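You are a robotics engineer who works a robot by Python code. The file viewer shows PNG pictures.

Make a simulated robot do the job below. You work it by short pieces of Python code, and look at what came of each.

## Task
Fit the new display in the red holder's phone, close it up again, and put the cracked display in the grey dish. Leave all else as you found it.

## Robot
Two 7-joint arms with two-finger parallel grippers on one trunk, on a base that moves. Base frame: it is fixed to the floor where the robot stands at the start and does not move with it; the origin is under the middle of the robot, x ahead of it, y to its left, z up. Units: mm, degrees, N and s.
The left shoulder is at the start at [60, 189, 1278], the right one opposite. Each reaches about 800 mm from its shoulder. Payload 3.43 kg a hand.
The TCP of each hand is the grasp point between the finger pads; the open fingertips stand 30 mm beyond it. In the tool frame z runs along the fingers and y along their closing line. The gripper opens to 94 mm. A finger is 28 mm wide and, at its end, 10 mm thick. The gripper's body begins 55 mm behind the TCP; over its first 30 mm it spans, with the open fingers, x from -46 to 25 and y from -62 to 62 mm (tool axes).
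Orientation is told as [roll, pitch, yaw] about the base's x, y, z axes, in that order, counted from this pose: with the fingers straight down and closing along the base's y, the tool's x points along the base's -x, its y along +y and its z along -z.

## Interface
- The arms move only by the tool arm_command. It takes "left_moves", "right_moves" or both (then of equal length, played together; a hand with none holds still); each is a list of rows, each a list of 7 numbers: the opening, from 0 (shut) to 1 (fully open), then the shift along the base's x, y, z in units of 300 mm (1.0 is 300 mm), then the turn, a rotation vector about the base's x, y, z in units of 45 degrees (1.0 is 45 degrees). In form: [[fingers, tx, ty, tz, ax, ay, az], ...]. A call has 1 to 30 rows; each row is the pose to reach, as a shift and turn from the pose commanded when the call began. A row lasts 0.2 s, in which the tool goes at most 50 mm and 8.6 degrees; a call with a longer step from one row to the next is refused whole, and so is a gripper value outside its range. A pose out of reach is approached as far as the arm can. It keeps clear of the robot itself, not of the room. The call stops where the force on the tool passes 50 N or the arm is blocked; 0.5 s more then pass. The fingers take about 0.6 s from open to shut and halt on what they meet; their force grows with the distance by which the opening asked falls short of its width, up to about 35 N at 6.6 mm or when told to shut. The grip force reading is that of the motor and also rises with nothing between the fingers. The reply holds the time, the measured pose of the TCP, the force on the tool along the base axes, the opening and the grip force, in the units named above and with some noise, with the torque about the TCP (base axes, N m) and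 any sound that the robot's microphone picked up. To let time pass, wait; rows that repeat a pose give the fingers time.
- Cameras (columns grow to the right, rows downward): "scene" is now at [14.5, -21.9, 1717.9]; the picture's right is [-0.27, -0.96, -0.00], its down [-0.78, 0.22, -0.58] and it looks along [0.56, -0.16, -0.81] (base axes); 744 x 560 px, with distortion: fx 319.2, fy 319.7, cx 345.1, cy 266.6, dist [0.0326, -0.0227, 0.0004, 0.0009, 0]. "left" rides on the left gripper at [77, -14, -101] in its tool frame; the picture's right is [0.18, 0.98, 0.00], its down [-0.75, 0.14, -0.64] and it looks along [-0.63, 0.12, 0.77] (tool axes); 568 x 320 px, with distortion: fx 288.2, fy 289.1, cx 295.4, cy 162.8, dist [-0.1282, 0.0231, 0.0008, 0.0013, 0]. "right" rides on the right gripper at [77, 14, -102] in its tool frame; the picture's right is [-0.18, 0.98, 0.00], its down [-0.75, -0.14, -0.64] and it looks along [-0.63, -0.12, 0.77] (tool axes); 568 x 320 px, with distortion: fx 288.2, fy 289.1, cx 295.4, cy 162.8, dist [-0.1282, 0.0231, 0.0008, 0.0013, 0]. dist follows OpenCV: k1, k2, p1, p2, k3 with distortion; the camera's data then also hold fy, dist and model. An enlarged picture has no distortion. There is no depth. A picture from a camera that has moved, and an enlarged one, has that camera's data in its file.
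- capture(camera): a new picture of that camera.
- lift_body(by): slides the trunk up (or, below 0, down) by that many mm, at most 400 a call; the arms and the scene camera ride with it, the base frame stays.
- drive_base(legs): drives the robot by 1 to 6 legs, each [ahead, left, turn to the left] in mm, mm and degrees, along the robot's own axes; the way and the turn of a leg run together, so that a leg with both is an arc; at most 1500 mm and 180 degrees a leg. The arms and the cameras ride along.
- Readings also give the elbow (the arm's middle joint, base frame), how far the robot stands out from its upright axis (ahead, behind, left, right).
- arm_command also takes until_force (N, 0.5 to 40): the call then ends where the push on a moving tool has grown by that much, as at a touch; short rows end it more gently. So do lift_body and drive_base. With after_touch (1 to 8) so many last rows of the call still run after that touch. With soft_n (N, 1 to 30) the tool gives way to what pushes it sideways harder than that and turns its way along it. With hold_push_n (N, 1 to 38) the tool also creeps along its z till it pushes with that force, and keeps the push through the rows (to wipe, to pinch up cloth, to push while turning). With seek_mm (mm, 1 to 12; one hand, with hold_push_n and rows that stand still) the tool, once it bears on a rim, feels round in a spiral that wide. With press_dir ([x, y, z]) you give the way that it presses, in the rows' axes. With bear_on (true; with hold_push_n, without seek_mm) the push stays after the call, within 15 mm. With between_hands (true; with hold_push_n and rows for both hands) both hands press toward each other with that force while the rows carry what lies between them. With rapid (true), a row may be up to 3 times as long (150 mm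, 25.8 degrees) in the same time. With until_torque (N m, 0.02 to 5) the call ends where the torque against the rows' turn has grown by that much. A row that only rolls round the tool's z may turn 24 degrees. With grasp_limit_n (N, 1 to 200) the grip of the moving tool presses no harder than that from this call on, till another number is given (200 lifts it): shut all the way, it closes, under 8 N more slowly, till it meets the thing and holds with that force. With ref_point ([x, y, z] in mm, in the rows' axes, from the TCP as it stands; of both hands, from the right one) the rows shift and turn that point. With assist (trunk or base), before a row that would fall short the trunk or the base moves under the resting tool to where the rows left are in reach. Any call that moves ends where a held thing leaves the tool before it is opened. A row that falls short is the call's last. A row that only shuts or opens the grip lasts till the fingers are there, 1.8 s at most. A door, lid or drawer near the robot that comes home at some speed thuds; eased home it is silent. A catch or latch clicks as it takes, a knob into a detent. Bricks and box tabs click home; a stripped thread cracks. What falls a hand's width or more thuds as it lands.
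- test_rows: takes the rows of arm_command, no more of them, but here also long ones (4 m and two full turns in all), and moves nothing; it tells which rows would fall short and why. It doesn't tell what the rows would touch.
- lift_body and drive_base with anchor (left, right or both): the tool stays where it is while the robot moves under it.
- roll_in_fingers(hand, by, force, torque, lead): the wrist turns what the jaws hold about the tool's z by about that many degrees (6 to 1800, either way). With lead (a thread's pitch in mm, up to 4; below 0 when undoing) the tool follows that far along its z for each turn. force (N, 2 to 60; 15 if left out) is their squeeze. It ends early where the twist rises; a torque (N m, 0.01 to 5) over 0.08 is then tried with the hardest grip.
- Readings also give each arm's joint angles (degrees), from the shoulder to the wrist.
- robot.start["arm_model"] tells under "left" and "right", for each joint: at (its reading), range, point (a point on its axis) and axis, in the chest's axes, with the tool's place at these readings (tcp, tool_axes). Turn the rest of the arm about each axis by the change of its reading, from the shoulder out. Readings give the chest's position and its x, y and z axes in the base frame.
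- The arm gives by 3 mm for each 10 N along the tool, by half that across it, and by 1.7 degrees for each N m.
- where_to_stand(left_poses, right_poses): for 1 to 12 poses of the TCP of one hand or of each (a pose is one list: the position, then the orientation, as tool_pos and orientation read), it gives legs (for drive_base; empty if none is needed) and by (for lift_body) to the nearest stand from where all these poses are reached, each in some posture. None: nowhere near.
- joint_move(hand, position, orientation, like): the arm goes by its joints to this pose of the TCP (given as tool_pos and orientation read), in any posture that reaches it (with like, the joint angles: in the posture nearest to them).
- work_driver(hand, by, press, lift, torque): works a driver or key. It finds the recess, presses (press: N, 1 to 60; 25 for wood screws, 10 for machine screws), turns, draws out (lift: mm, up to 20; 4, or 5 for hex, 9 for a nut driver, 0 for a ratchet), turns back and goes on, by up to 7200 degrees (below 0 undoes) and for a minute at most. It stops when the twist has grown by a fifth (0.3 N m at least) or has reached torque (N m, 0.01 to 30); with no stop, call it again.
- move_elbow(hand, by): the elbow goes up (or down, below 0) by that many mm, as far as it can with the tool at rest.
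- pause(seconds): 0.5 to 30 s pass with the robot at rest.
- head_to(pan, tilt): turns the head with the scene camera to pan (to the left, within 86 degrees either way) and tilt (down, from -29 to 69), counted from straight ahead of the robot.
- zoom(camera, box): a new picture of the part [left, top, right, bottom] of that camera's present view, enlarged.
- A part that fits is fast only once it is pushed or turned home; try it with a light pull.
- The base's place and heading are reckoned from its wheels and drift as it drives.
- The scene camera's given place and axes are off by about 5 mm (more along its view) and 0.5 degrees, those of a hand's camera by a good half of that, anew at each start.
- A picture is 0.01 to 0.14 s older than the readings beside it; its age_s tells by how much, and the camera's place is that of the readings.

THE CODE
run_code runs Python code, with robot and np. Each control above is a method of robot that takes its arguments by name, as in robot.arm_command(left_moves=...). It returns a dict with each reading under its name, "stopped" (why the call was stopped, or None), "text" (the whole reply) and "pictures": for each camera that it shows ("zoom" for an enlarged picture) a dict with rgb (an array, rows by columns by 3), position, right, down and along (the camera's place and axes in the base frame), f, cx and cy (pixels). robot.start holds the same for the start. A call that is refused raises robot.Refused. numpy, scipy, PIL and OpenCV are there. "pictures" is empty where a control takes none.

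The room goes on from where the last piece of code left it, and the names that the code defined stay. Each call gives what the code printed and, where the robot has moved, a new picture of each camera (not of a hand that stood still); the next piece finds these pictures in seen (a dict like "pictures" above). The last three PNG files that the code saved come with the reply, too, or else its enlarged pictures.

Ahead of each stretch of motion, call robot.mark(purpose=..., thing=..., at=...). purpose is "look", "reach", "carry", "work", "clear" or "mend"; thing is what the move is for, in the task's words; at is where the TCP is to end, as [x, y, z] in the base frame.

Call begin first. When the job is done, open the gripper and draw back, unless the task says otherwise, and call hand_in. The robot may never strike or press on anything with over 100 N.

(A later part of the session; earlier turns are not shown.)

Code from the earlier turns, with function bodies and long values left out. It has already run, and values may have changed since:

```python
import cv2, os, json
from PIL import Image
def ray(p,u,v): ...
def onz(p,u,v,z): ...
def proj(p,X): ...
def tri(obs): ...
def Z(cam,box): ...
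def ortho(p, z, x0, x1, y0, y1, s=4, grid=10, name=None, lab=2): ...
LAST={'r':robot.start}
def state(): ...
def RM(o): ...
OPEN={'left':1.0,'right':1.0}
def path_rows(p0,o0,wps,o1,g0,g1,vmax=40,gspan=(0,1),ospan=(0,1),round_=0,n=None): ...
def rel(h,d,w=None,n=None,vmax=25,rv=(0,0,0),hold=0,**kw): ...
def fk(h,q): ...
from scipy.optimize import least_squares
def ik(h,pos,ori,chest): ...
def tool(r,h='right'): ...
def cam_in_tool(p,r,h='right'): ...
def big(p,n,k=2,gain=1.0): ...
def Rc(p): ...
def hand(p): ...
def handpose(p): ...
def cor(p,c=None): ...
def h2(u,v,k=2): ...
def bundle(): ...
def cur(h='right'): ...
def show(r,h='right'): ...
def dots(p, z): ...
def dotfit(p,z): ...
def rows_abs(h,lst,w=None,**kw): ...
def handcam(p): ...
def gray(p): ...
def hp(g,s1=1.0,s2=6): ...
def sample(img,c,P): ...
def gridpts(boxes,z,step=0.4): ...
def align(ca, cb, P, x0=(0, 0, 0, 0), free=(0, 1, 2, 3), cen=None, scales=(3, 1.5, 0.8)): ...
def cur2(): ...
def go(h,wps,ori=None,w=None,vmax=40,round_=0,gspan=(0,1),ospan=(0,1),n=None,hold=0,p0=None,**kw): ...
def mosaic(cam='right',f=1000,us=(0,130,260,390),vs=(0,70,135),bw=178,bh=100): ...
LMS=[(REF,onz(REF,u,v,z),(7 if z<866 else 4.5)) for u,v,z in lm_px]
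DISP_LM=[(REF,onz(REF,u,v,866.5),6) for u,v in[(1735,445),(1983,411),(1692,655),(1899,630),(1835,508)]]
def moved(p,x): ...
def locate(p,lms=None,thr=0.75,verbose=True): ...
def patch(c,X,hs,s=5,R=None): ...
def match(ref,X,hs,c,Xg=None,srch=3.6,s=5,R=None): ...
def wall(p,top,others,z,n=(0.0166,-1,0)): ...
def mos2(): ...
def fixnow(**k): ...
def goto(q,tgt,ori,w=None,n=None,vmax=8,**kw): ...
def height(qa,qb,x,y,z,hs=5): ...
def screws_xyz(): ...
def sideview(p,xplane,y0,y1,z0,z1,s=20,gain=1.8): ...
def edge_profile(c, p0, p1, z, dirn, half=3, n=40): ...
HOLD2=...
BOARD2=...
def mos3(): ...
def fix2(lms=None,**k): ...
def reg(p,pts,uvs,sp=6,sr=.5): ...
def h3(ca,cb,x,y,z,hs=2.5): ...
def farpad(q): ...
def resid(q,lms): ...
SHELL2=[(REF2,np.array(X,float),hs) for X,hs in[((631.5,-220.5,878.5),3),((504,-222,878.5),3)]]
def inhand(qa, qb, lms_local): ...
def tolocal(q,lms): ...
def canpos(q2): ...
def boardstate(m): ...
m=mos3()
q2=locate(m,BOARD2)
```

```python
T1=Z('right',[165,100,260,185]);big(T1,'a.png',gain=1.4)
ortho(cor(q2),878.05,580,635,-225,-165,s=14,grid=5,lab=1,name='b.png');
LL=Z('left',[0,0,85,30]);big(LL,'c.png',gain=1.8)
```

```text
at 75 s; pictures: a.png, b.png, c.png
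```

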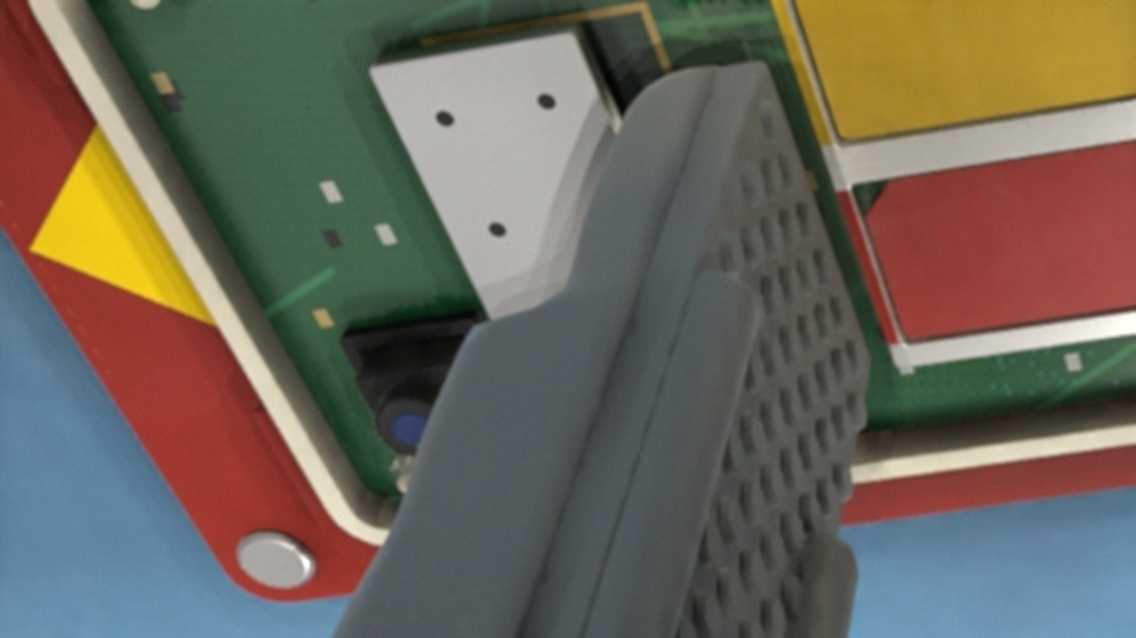

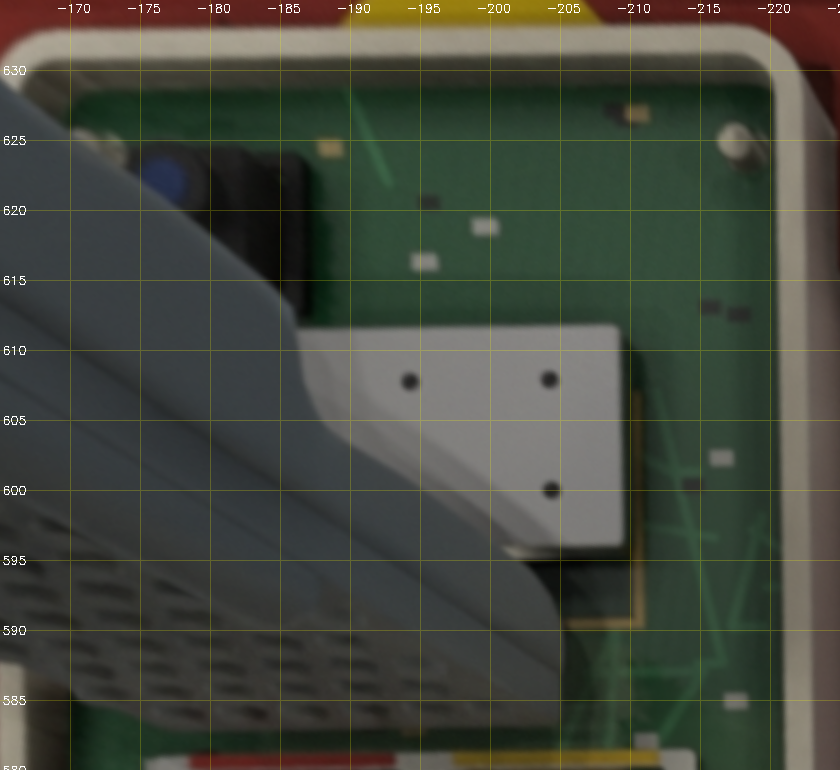

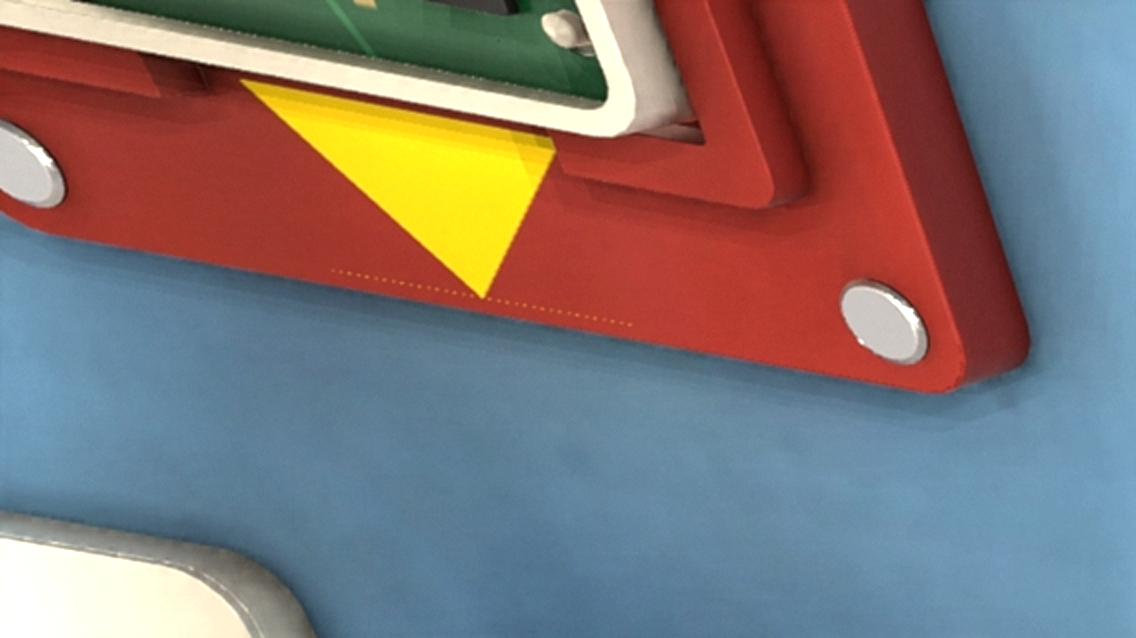

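```python
robot.mark(purpose='mend',thing="board's shield can",at=[564,-201.7,909])
t,o=handpose(q2);d=np.array([569.0,-201.8,911.6])-t;rv=(RM([0,0,91.0])*RM(o).inv()).as_rotvec(degrees=True)
rows=[]
for u in(0.12,0.4,0.75,1,1): rows.append([float(56.8+31.7*u)/94,float(d[0]*u/300),float(d[1]*min(1,u*2)/300),float((d[2]*u+1.5*np.sin(np.pi*u))/300)]+[float(x*u/45) for x in rv])
r=robot.arm_command(right_moves=rows);LAST['r']=r;OPEN['right']=rows[-1][0];show(r)
m=mos3();q1=locate(m,HOLD2+SHELL2);q2=locate(m,BOARD2);farpad(q2)
T1=Z('right',[165,100,260,185]);big(T1,'a.png',gain=1.4)
ortho(cor(q2),878.05,580,635,-225,-165,s=14,grid=5,lab=1,name='b.png');
```

```text
t 75.8 stop None pos [568.2, -201.6, 912.5] ori [0.2, -0.2, 90.9] F [0.2, 0.4, 0.2] T [0.02, 0.01, 0.01] w 88.9 gf 0.0
fix [ 568.79 -201.43  911.72] [ 0.01 -0.24 90.88] corr [ 0.43 -0.6  -1.6  -0.07 -0.02 -0.05] marks [0, 1, 2, 3, 4, 5, 6, 7, 8, 9, 11, 12] rms mm 0.07
fix [ 568.45 -201.34  911.71] [ 0.03 -0.29 90.9 ] corr [ 0.08 -0.5  -1.6  -0.02 -0.   -0.03] marks [0, 1, 2, 3, 4, 5, 6, 7, 9, 10] rms mm 0.05
far pad 613.18 near pad 524.28 tip z far/near 879.69 879.73
at 76 s; pictures: scene, right, a.png, b.png
```

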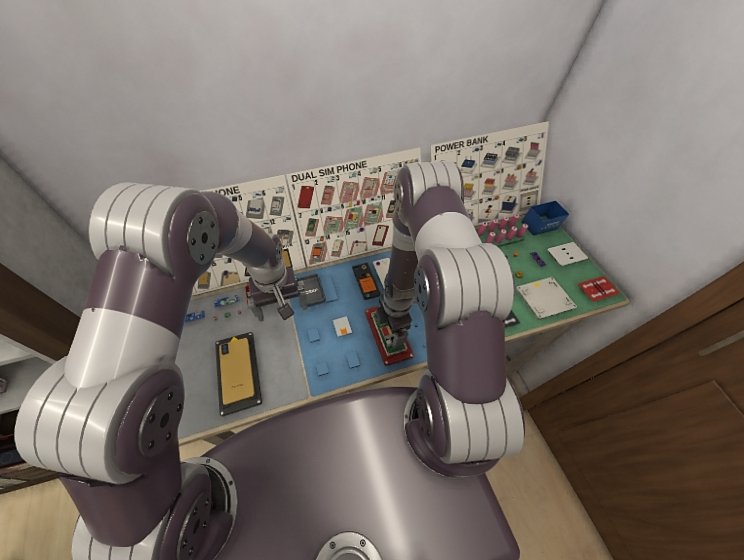

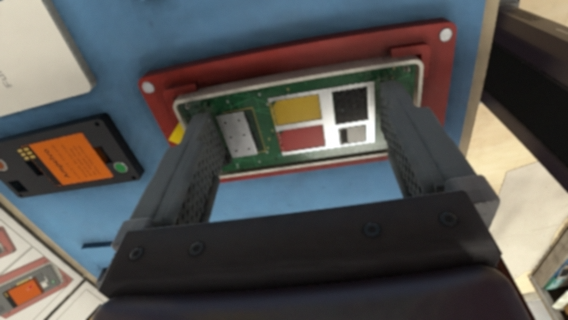

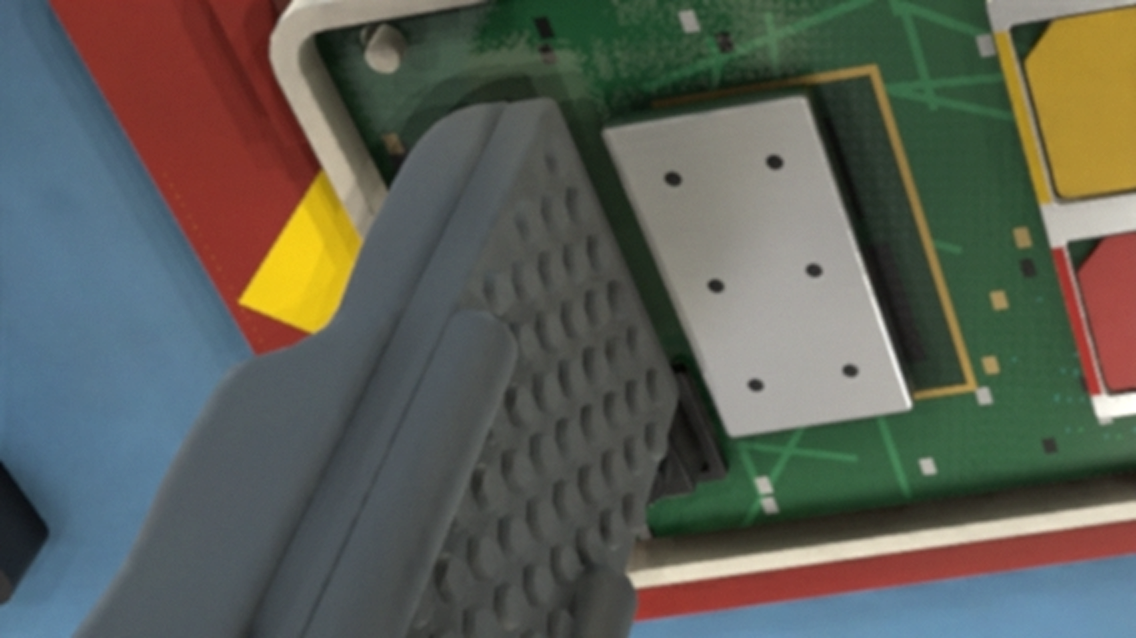

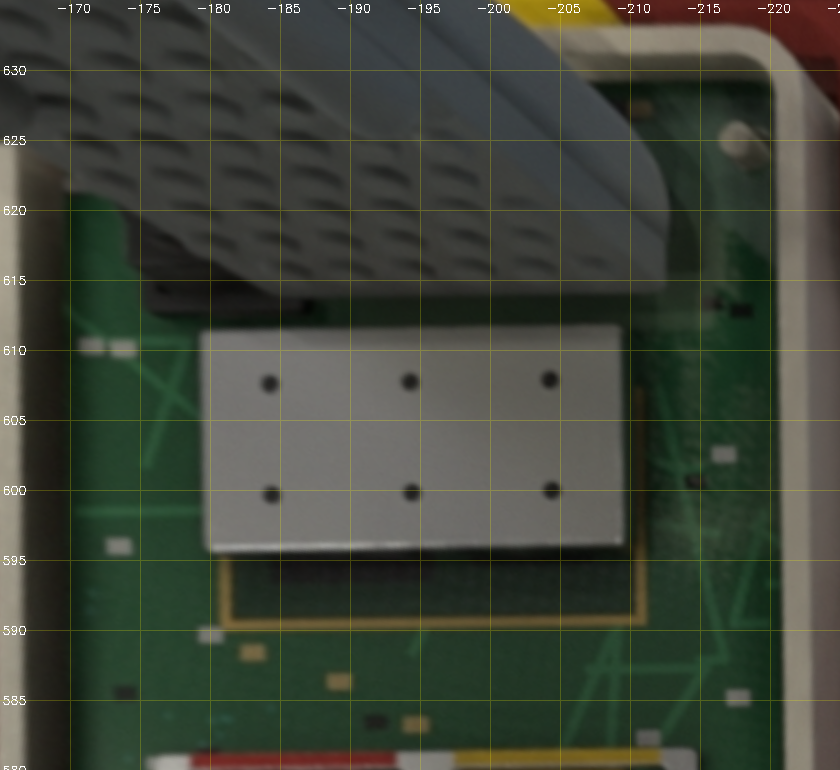

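```python
r=rows_abs('right',[[0,-0.5,-1.5],[-0.2,-0.5,-2.8],[-1.5,-0.5,-2.8],[-3.2,-0.5,-2.8],[-4.7,-0.5,-2.8],[-5.7,-0.5,-2.8]],until_force=4)
m=mos3();q1=locate(m,HOLD2+SHELL2);q2=locate(m,BOARD2);farpad(q2);canpos(q2)
ortho(cor(q2),878.05,580,635,-225,-165,s=14,grid=5,lab=1,name='b.png');
```

```text
t 77.4 stop None pos [563.2, -202.5, 910.6] ori [0.1, -0.2, 91.0] F [0.0, 1.0, 0.4] T [-0.01, 0.0, -0.01] w 88.9 gf 0.0
  cam-pose [ 563.33 -201.36  909.16] [-0.04 -0.18 90.92]
fix [ 563.73 -202.86  908.85] [-0.05 -0.17 90.9 ] corr [ 0.4  -1.51 -0.31 -0.01 -0.01 -0.01] marks [0, 1, 2, 3, 4, 5, 6, 7, 8, 9, 11, 12] rms mm 0.06
fix [ 563.33 -202.78  908.99] [-0.04 -0.17 90.9 ] corr [ 0.01 -1.42 -0.17 -0.01  0.   -0.01] marks [0, 1, 2, 3, 4, 5, 6, 7, 9, 10] rms mm 0.05
far pad 608.11 near pad 519.21 tip z far/near 877.02 876.97
can offset [(array([-0.07, -0.03]), 0.97), (array([-0.04, -0.05]), 0.94)]
at 77 s; pictures: scene, right, b.png
```

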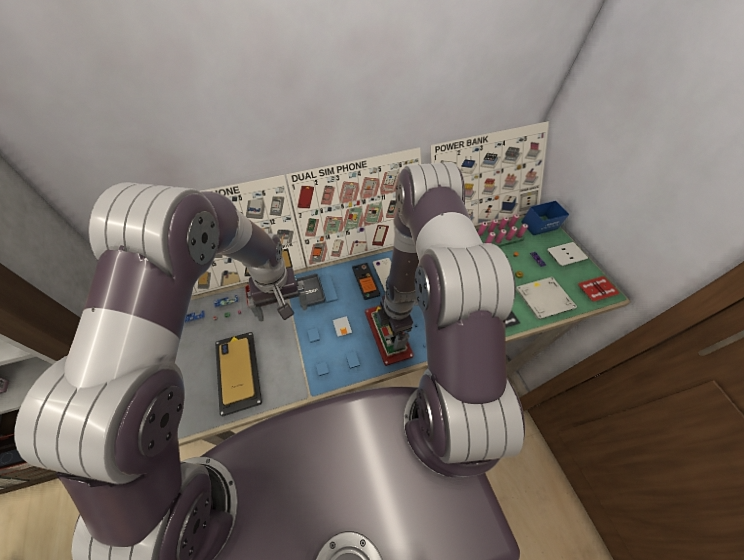

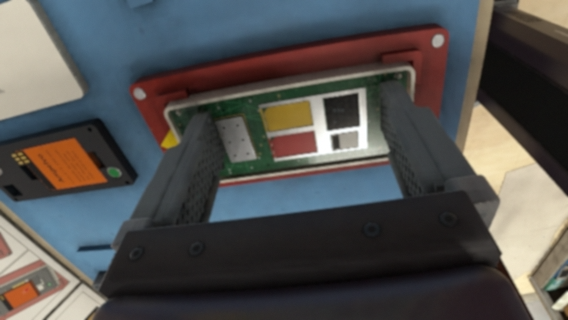

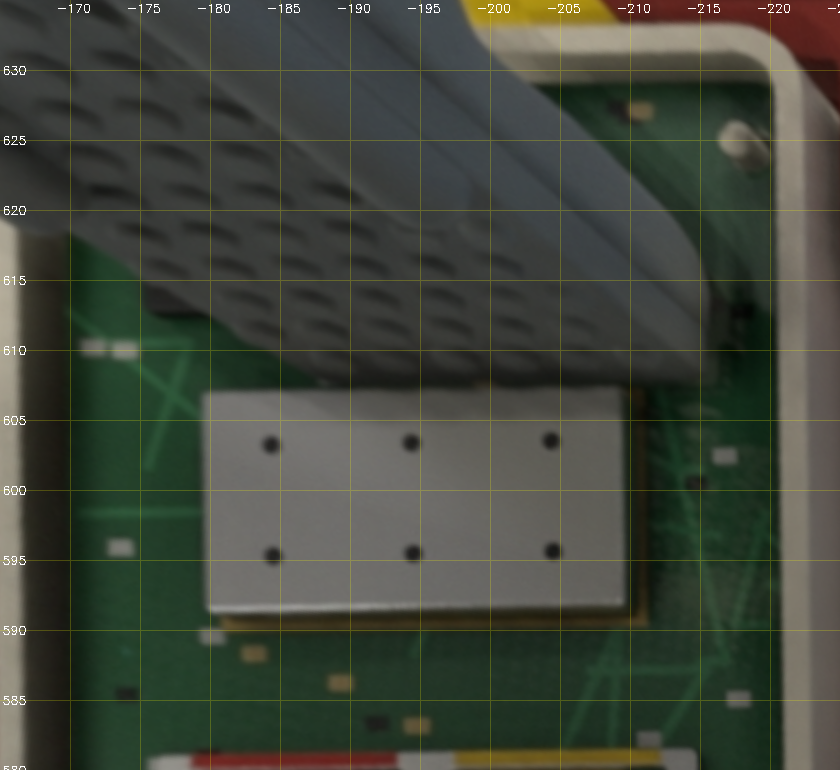

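```python
robot.mark(purpose='mend',thing="board's shield can",at=[599,-194.2,910])
t,o=handpose(q1)
r=rows_abs('right',[[0.5,0,1.0],[0.9,0,4.0]])
p0=t+[0.9,0,4.0]
r=go('right',[[p0[0]+4,p0[1]+1,922],[596,-194.3,922],[597.5,-194.2,914.5]],ori=[0,0,1.05],w=9,gspan=(0.05,.6),ospan=(.08,.92),round_=[8,6],n=16,p0=p0,hold=1)
m=mosaic();qa=locate(m)
Image.fromarray(cv2.resize(m['rgb'][:860,300:2000],None,fx=.8,fy=.8,interpolation=cv2.INTER_AREA)).save('a.png')
```

```text
t 78.1 stop None pos [563.1, -202.7, 914.2] ori [0.2, -0.2, 90.9] F [0.0, 0.1, 0.0] T [0.0, 0.0, 0.01] w 88.9 gf 0.0
  cam-pose [ 561.59 -200.69  915.18] [ 0.03 -0.21 91.  ]
Traceback (most recent call last):
  File "code85", line 6, in <module>
    r=go('right',[[p0[0]+4,p0[1]+1,922],[596,-194.3,922],[597.5,-194.2,914.5]],ori=[0,0,1.05],w=9,gspan=(0.05,.6),ospan=(.08,.92),round_=[8,6],n=16,p0=p0,hold=1)
  File "code33", line 12, in go
    r=robot.arm_command(**{h+'_moves':rows},**kw);LAST['r']=r;OPEN[h]=g1;show(r,h)
Refused: row 6 steps farther than a row can; nothing moved
at 78 s; pictures: scene, right
```

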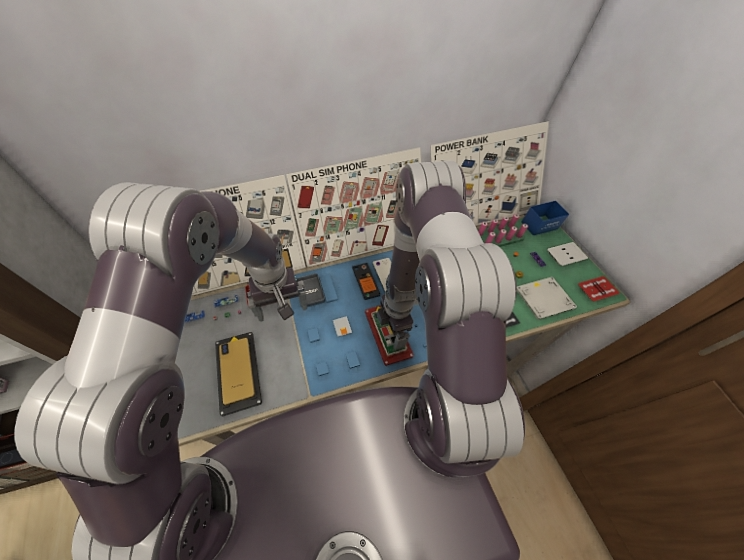

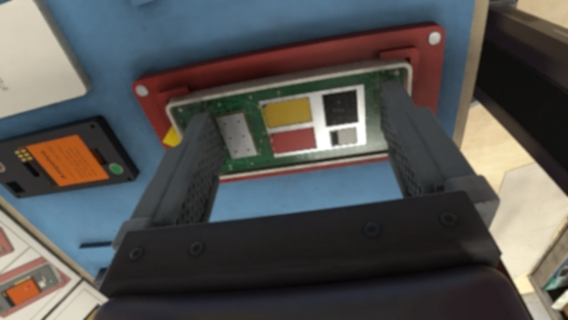

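```python
r=go('right',[[p0[0]+4,p0[1]+1,922],[596,-194.3,922],[597.5,-194.2,914.5]],ori=[0,0,1.05],w=9,gspan=(0.05,.6),ospan=(.06,.95),round_=[8,6],n=20,p0=p0)
m=mosaic();qa=locate(m)
Image.fromarray(cv2.resize(m['rgb'][:860,300:2000],None,fx=.8,fy=.8,interpolation=cv2.INTER_AREA)).save('a.png')
```

```text
t 82.2 stop None pos [595.9, -193.5, 916.4] ori [-0.3, 0.4, 1.4] F [-0.1, 0.0, -0.1] T [-0.02, 0.0, -0.03] w 9.1 gf 0.1
  cam-pose [ 596.87 -193.13  916.9 ] [-0.3   0.43  1.43]
fix [ 597.36 -193.37  915.46] [-0.28  0.38  1.21] corr [ 0.49 -0.25 -1.43  0.03 -0.05 -0.22] marks [2, 3, 6, 7, 8, 11, 13, 15, 16, 18, 19] rms mm 0.20
at 82 s; pictures: scene, right, a.png
```

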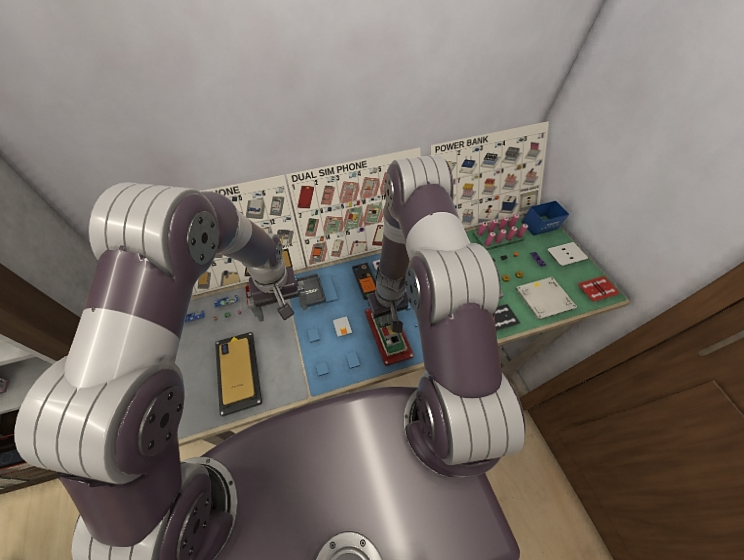

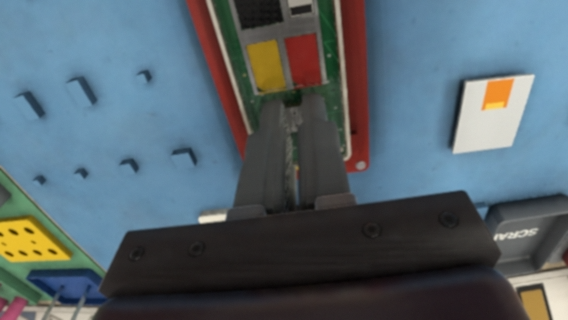

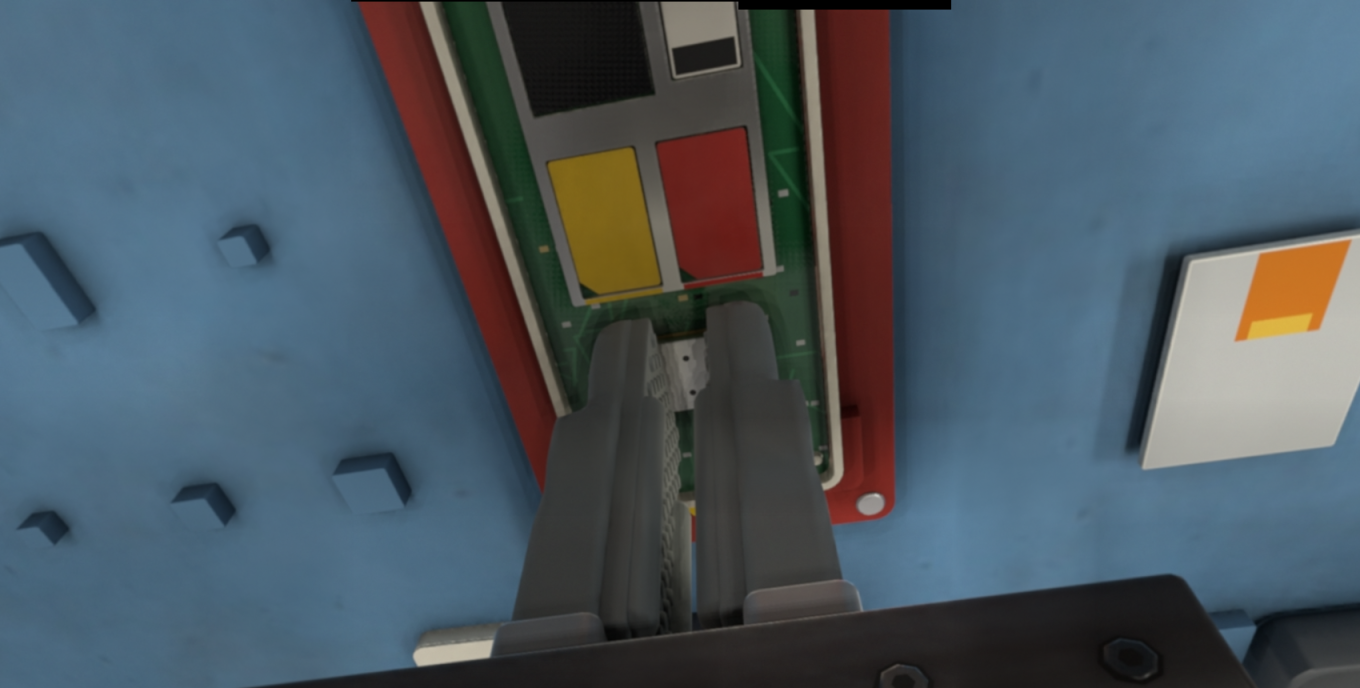

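```python
BOARD3=[(cor(q2),np.array(X,float),hs) for X,hs in[((580,-211,877),3.5),((555,-211,877),4),((555,-195,877),4),((548,-192,877),4),((555,-178,877),4),((544,-183,877),4),((579,-192,877),3.5),((580,-177,877),3.5),((570,-216.8,876.05),2),((567,-173,876.05),2),((585.5,-216.5,876.05),2),((596.5,-172.5,876.05),2),((586,-173,876.05),2),((548,-211,877),3.5)]]
def locate2(p,lms,thr=.65,x0=(0,0,0),sp=3.0):
    x=np.r_[x0,0,0,0.]
    for it in range(3):
        c=cor(moved(p,x));ob=[]
        for i,(ref,X,hs) in enumerate(lms):
            uv,s=match(ref,X,hs,c,srch=3.6 if it==0 else 1.6)
            if s>thr: ob.append((X,uv,i))
        XX=np.array([o[0] for o in ob]);UV=np.array([o[1] for o in ob])
        f=lambda x:np.r_[(x[:3]-x0)/sp,x[3:]/.12,((proj(cor(moved(p,x)),XX)-UV)/p['f']*200/.15).ravel()]
        s=least_squares(f,x+1e-3,loss='soft_l1');x=s.x
    q=moved(p,x);t,o=handpose(q);print('fix',t,o,'corr',x,'marks',[o_[2] for o_ in ob],'rms mm %.2f'%(0.15*np.sqrt(np.mean(s.fun[6:]**2))));return q
qb=locate2(m,BOARD3,x0=np.array([-2.0,0,-1]))
ortho(cor(qb),877,540,635,-228,-160,s=10,grid=5,lab=1,name='b.png');
```

```text
fix [ 596.5  -193.36  915.01] [-0.32  0.78  1.35] corr [-0.37 -0.23 -1.89 -0.03  0.35 -0.07] marks [0, 1, 2, 3, 4, 5, 6, 7, 8, 9, 10, 11, 12, 13] rms mm 0.27
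at 82 s; pictures: b.png
```

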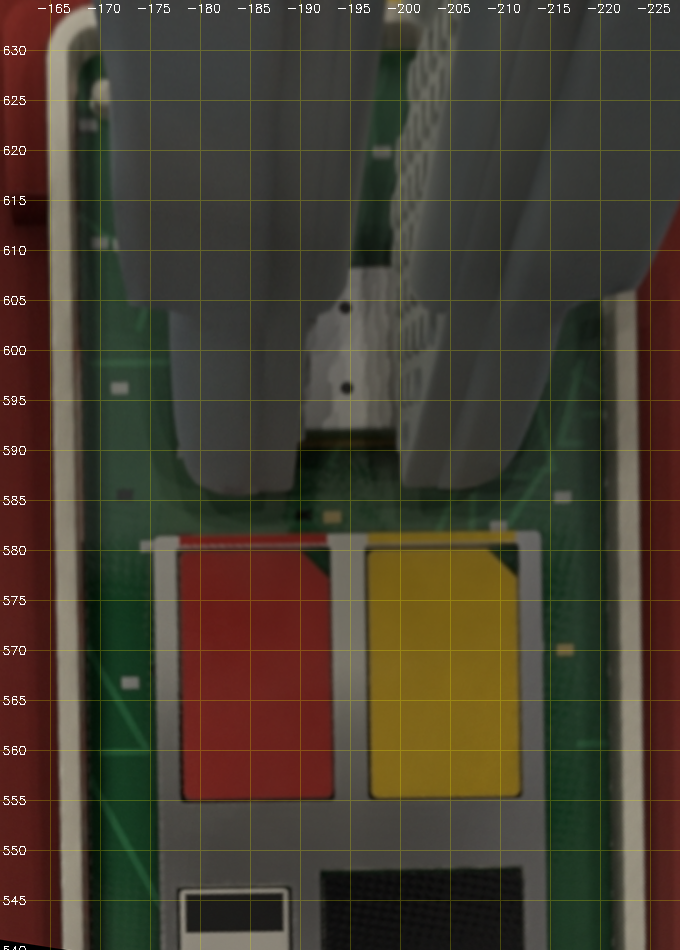

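```python
robot.mark(purpose='work',thing="board's shield can",at=[597.5,-194.2,910])
rv=[0.25,-0.4,-0.2]
r=rows_abs('right',[[0.5,-0.8,-1.5]+rv,[0.6,-0.9,-3]+rv]+[[0.6,-0.9,-3-1.2*k]+rv for k in range(1,9)],until_force=11)
m=mos2();qa=locate(m);qb=locate2(m,BOARD3,x0=np.array([-1.0,0,-1]))
```

```text
t 84.2 stop stopped in row 8 (right hand): the force on the tool changed by as much as was asked; the commanded pose now lies on the row's line, as far along as the tool got pos [597.8, -195.7, 912.2] ori [0.0, -0.2, 0.9] F [-0.7, 0.7, -0.6] T [0.01, 0.03, -0.01] w 9.1 gf 0.2
   > heard: snap
   > stopped in row 8 (right hand): the force on the tool changed by as much as was asked; the commanded pose now lies on the row's line, as far along as the tool got
  cam-pose [ 598.62 -195.37  910.73] [ 0.   -0.17  0.97]
fix [ 598.8 -194.1  911.2] [ 0.07 -0.21  0.74] corr [ 0.18  1.28  0.48  0.07 -0.04 -0.24] marks [2, 3, 6, 7, 11, 13, 15, 18, 19] rms mm 0.22
fix [ 598.22 -194.32  910.75] [0.01 0.11 0.94] corr [-0.4   1.05  0.02 -0.    0.28 -0.03] marks [0, 1, 2, 3, 4, 6, 7, 8, 9, 10, 11, 12, 13] rms mm 0.30
at 84 s; pictures: scene, right, 529_zoom.png, 530_zoom.png, 531_zoom.png
```

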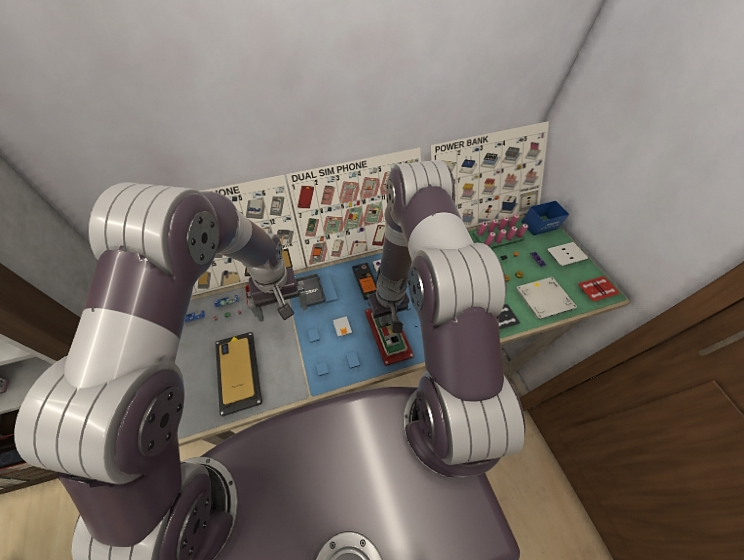

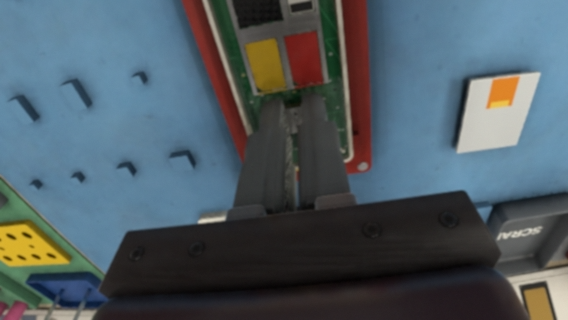

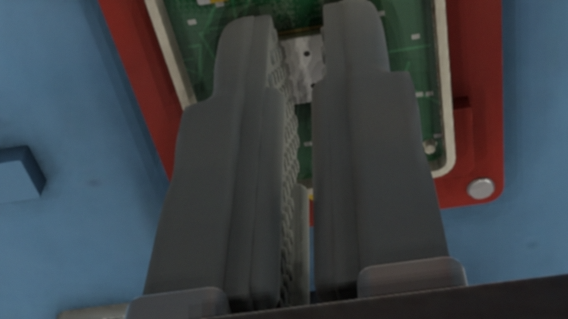

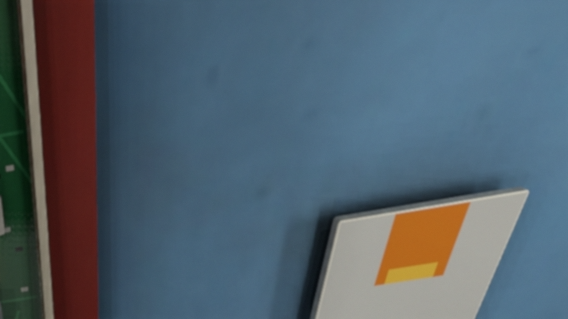

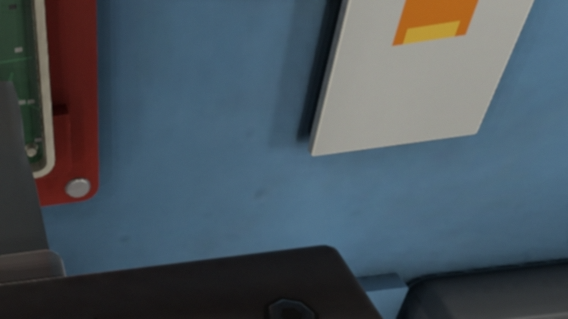

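```python
robot.mark(purpose='reach',thing="phone's circuit board",at=[597,-194.2,908.5])
rows=[[9/94,-0.3/300,0,1.6/300,0,0,0]]+[[32.6/94,-1.2/300,0,1.8/300,0,0,0.1/45]]*3
r=robot.arm_command(right_moves=rows);LAST['r']=r;OPEN['right']=rows[-1][0];show(r)
m=mos3();qb=locate2(m,BOARD3,x0=np.array([-1.0,0,-1]))
def gaps(m,qb):
    t,o=handpose(qb);hc=handcam(m);w=state()['right_grip_width']
    zc=878.05-t[2];zr=878.5-t[2];print('w',w,'can z in hand',round(zc,2))
    for x0,x1 in((-4,0),(3,7)):
        print(' can L',edge_profile(hc,(x0,14.8),(x1,14.8),zc,(0,1),1.5),'can R',edge_profile(hc,(x0,-15.2),(x1,-15.2),zc,(0,1),1.5))
    for x0,x1 in((-40,-30),(-24,-18)):
        print(' rim L',edge_profile(hc,(x0,27.7),(x1,27.7),zr,(0,1),2.2),'rim R',edge_profile(hc,(x0,-28.3),(x1,-28.3),zr,(0,1),2.2))
    ortho(hc,zc,-30,30,-34,34,s=14,grid=2,lab=2,name='b.png')
gaps(m,qb)
```

```text
t 85.3 stop None pos [595.8, -194.8, 912.9] ori [0.0, -0.1, 0.9] F [-0.6, -0.5, -0.4] T [0.02, -0.02, -0.01] w 33.0 gf 0.1
fix [ 596.64 -194.26  912.11] [ 0.09 -0.05  0.88] corr [-0.24 -0.7  -0.98 -0.    0.11  0.01] marks [0, 1, 2, 3, 4, 6, 7, 8, 9, 13] rms mm 0.34
w 33.0 can z in hand -34.06
 can L [(14.7, 11.8), (16.1, 4.0)] can R [(-15.35, 10.8)]
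 can L [(14.75, 13.0)] can R [(-15.35, 11.8)]
 rim L [(25.7, 4.8), (26.4, 15.4), (28.45, 18.5)] rim R [(-29.35, 17.3), (-27.3, 10.3)]
 rim L [(26.45, 12.7), (28.5, 15.8)] rim R [(-29.4, 15.9), (-27.35, 9.0)]
at 85 s; pictures: scene, right, b.png
```

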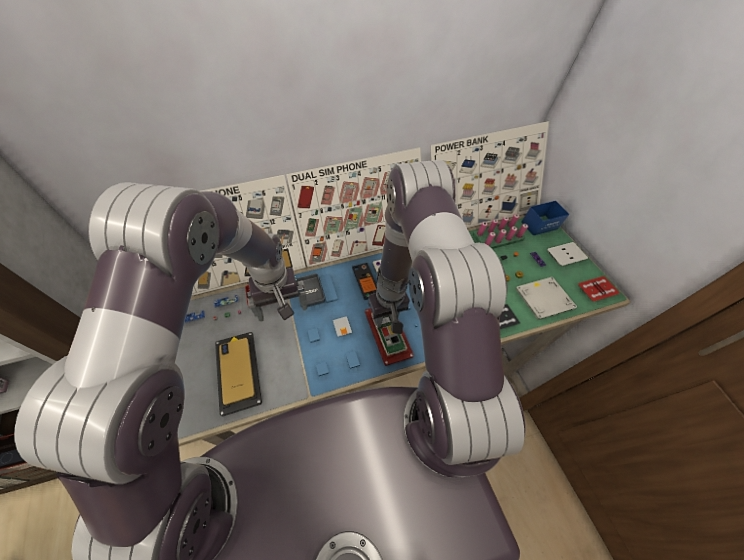

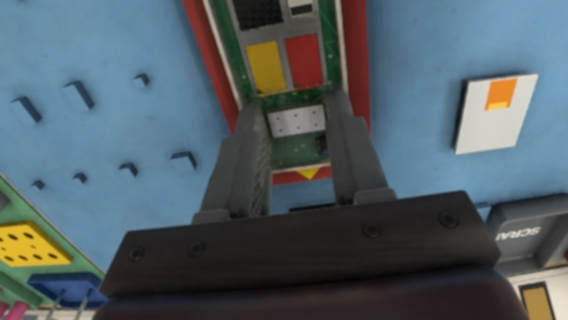

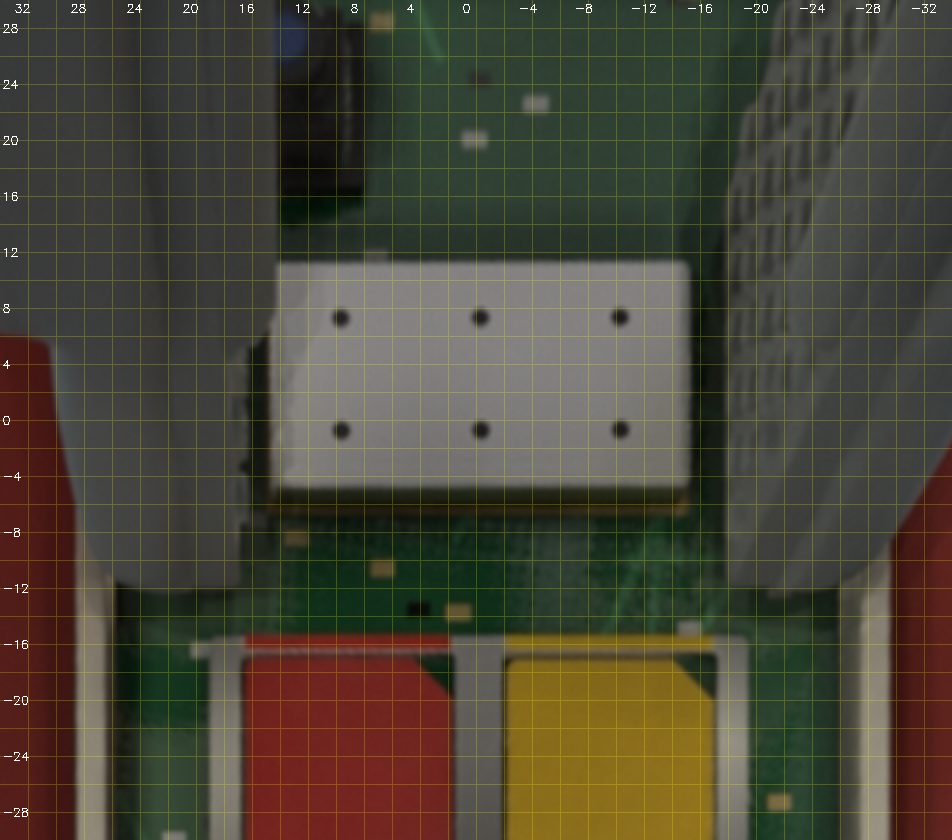

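```python
r=rows_abs('right',[[0,-0.1,-0.8*k] for k in range(1,9)],until_force=3.5)
m=mos3();qb=locate2(m,BOARD3,x0=np.array([-1.0,0,-1]));gaps(m,qb)
```

```text
t 87.3 stop stopped in row 8 (right hand): the force on the tool changed by as much as was asked; the commanded pose now lies on the row's line, as far along as the tool got pos [596.0, -194.6, 908.9] ori [0.1, -0.1, 0.9] F [0.0, 0.9, -0.5] T [0.05, -0.01, -0.02] w 33.1 gf 0.2
   > stopped in row 8 (right hand): the force on the tool changed by as much as was asked; the commanded pose now lies on the row's line, as far along as the tool got
  cam-pose [ 596.   -193.83  908.94] [ 0.06 -0.11  0.85]
fix [ 596.54 -194.52  908.52] [ 0.06 -0.    0.86] corr [ 0.54 -0.68 -0.42 -0.    0.11  0.01] marks [0, 1, 2, 3, 4, 6, 7, 8, 9, 13] rms mm 0.34
w 33.1 can z in hand -30.47
 can L [(15.0, 13.8), (16.1, 5.8)] can R [(-15.05, 10.2)]
 can L [(13.6, 1.2), (14.2, 4.0), (14.95, 3.7)] can R [(-15.0, 11.9)]
 rim L [(26.6, 17.4), (28.65, 20.5)] rim R [(-29.1, 18.8), (-27.1, 10.9)]
 rim L [(26.65, 14.2), (28.7, 17.3)] rim R [(-29.15, 15.5), (-27.1, 8.9)]
at 87 s; pictures: scene, right, b.png
```

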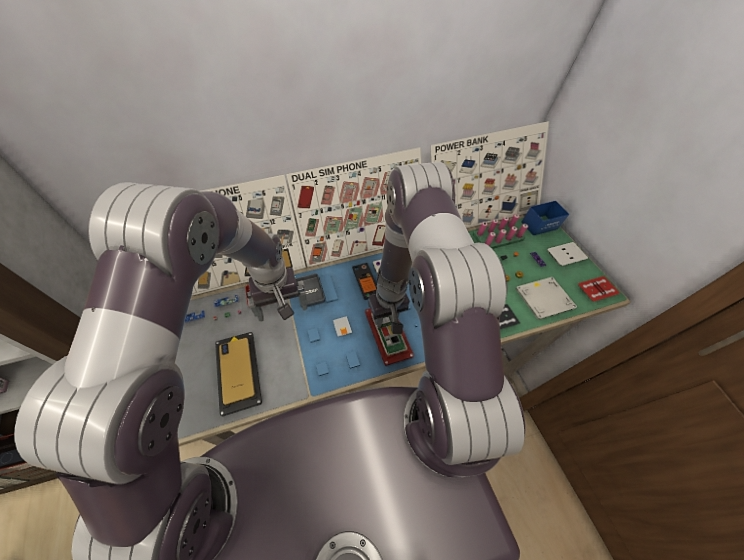

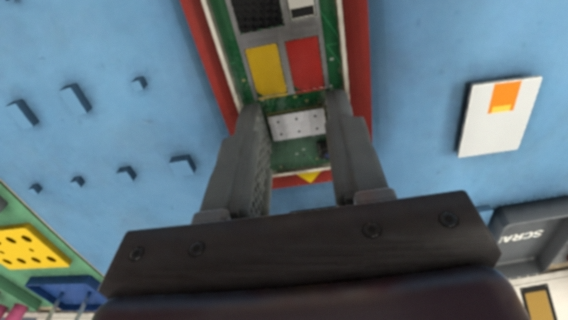

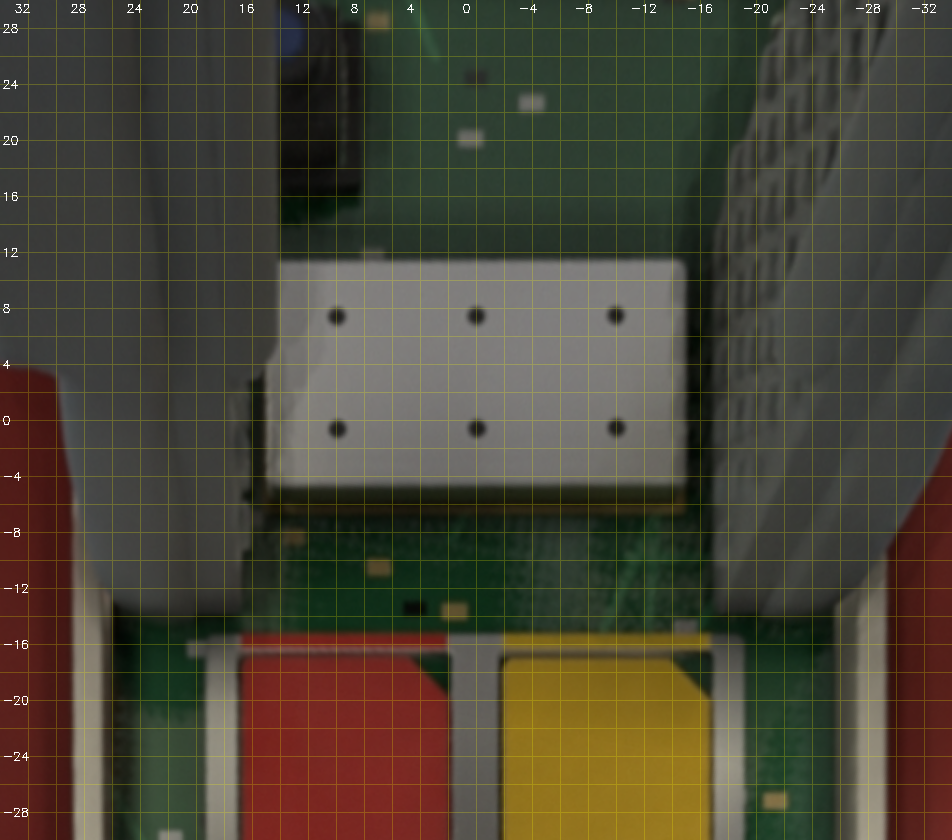

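```python
robot.mark(purpose='work',thing="phone's circuit board",at=[596.5,-194.4,922])
r=rows_abs('right',[[0,0.1,-0.1]]*3,w=28)
m=mos3();qc=locate2(m,BOARD3,x0=np.array([-1.0,0,-1]))
mS=mos2();qcs=locate(mS)
CLM=[(X,hs) for X,hs in tolocal(qc,BOARD3)]+[(np.array([3.3,y,878.05-handpose(qc)[0][2]]),5) for y in(-5,5)]
# marks on the fixed things, taken from this very view
REF3=cor(qcs)
STAT3=[(REF3,X,hs) for ref,X,hs in LMS+DISP_LM if patch(REF3,X,hs) is not None and not(640<X[0]<660 and -235<X[1]<-170)]
r=rows_abs('right',[[0,0,1.0],[0,0,2.2],[0,0,2.2],[0,0,2.2]])
m=mos3();inhand(qc,m,CLM);q=locate(mos2(),STAT3)
```

```text
t 88.3 stop None pos [595.8, -194.1, 909.1] ori [0.1, 0.0, 0.8] F [0.3, -1.1, -1.0] T [-0.02, -0.02, 0.01] w 29.7 gf 5.4
  cam-pose [ 595.74 -193.33  908.99] [ 0.07 -0.08  0.85]
fix [ 596.61 -194.27  908.71] [0.07 0.05 0.85] corr [ 0.87 -0.94 -0.28 -0.    0.12  0.  ] marks [0, 1, 2, 3, 4, 6, 7, 8, 9, 13] rms mm 0.34
fix [ 596.89 -193.78  908.84] [ 0.14 -0.09  0.71] corr [ 1.16 -0.45 -0.15  0.07 -0.01 -0.13] marks [2, 3, 6, 7, 12, 15, 18, 19] rms mm 0.20
t 89.2 stop None pos [597.1, -194.2, 911.3] ori [0.1, 0.0, 0.9] F [-0.1, 0.4, -0.2] T [0.01, -0.04, 0.02] w 29.7 gf 5.3
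  cam-pose [ 596.16 -193.9   909.77] [ 0.2  -0.09  0.92]
in hand: shift [-0.01  0.01  0.02] turn [-0.01 -0.07 -0.01] n 15 rms 0.02
fix [ 597.13 -194.19  909.97] [ 0.19 -0.09  0.73] corr [ 0.96 -0.29  0.2  -0.01 -0.01 -0.2 ] marks [0, 1, 2, 3, 5, 6, 7, 8, 9] rms mm 0.25
at 89 s; pictures: scene, right, 575_zoom.png, 576_zoom.png, 577_zoom.png
```

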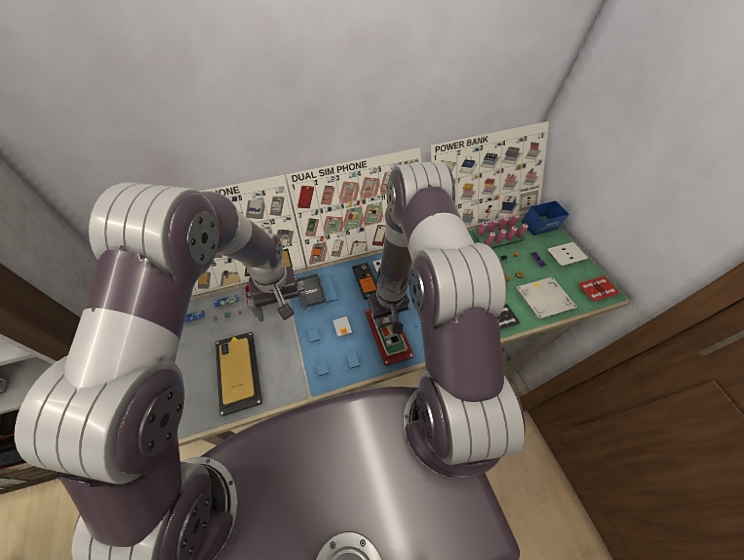

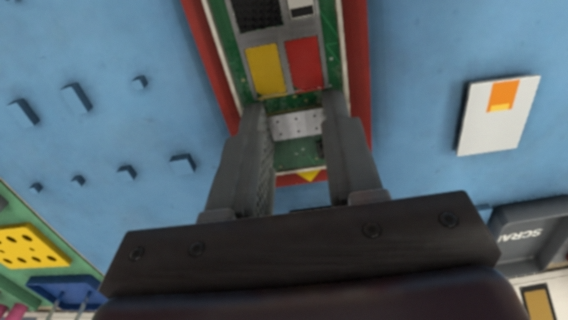

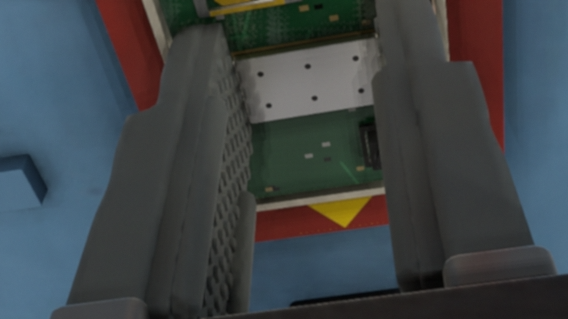

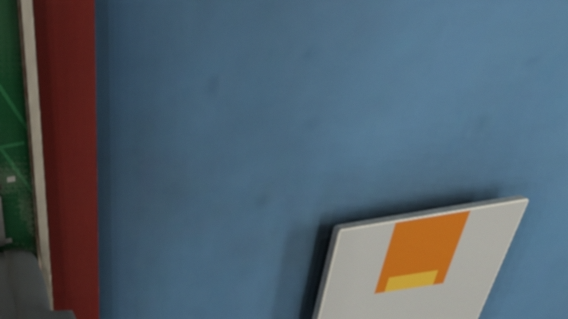

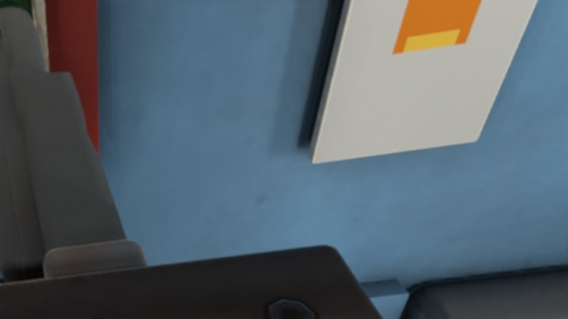

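```python
r=rows_abs('right',[[-0.1,0.2,z] for z in(1.5,3,4.5,6.5,8.5,10)])
m=mos3();inhand(qc,m,CLM)
Image.fromarray(cv2.resize(m['rgb'][:720,200:2000],None,fx=.8,fy=.8,interpolation=cv2.INTER_AREA)).save('a.png')
SG=Z('scene',[370,315,414,362]);big(SG,'b.png',k=1.3,gain=1.4)
mUp=mos2();q=locate(mUp,STAT3);resid(q,STAT3)
```

```text
t 90.6 stop None pos [596.9, -194.6, 920.3] ori [0.1, 0.0, 0.9] F [0.0, 0.1, 0.0] T [-0.02, -0.01, 0.01] w 29.7 gf 6.5
   > heard: pop
  cam-pose [ 596.2  -193.45  920.11] [ 0.1  -0.17  0.86]
in hand: shift [-2.03  0.28  2.74] turn [ -2.92 -19.86  -0.65] n 10 rms 0.49
fix [ 596.58 -194.37  920.49] [ 0.18 -0.19  0.71] corr [ 0.37 -0.92  0.39  0.08 -0.02 -0.15] marks [0, 1, 2, 3, 6, 7, 8, 9] rms mm 0.05
0 [ 567. -279.  864.] [ 0.02 -0.06] 0.97
1 [ 567. -325.  864.] [0.   0.11] 0.98
2 [ 628. -324.  864.] [0.03 0.  ] 0.98
3 [ 629. -369.  864.] [ 0.03 -0.01] 0.97
6 [598. -94. 866.] [0.06 0.09] 0.96
7 [651. -92. 866.] [-0.   -0.03] 0.97
8 [650. -50. 866.] [-0.06 -0.02] 0.99
9 [615. -72. 866.] [-0.08 -0.05] 0.99
at 91 s; pictures: scene, right, a.png, b.png
```

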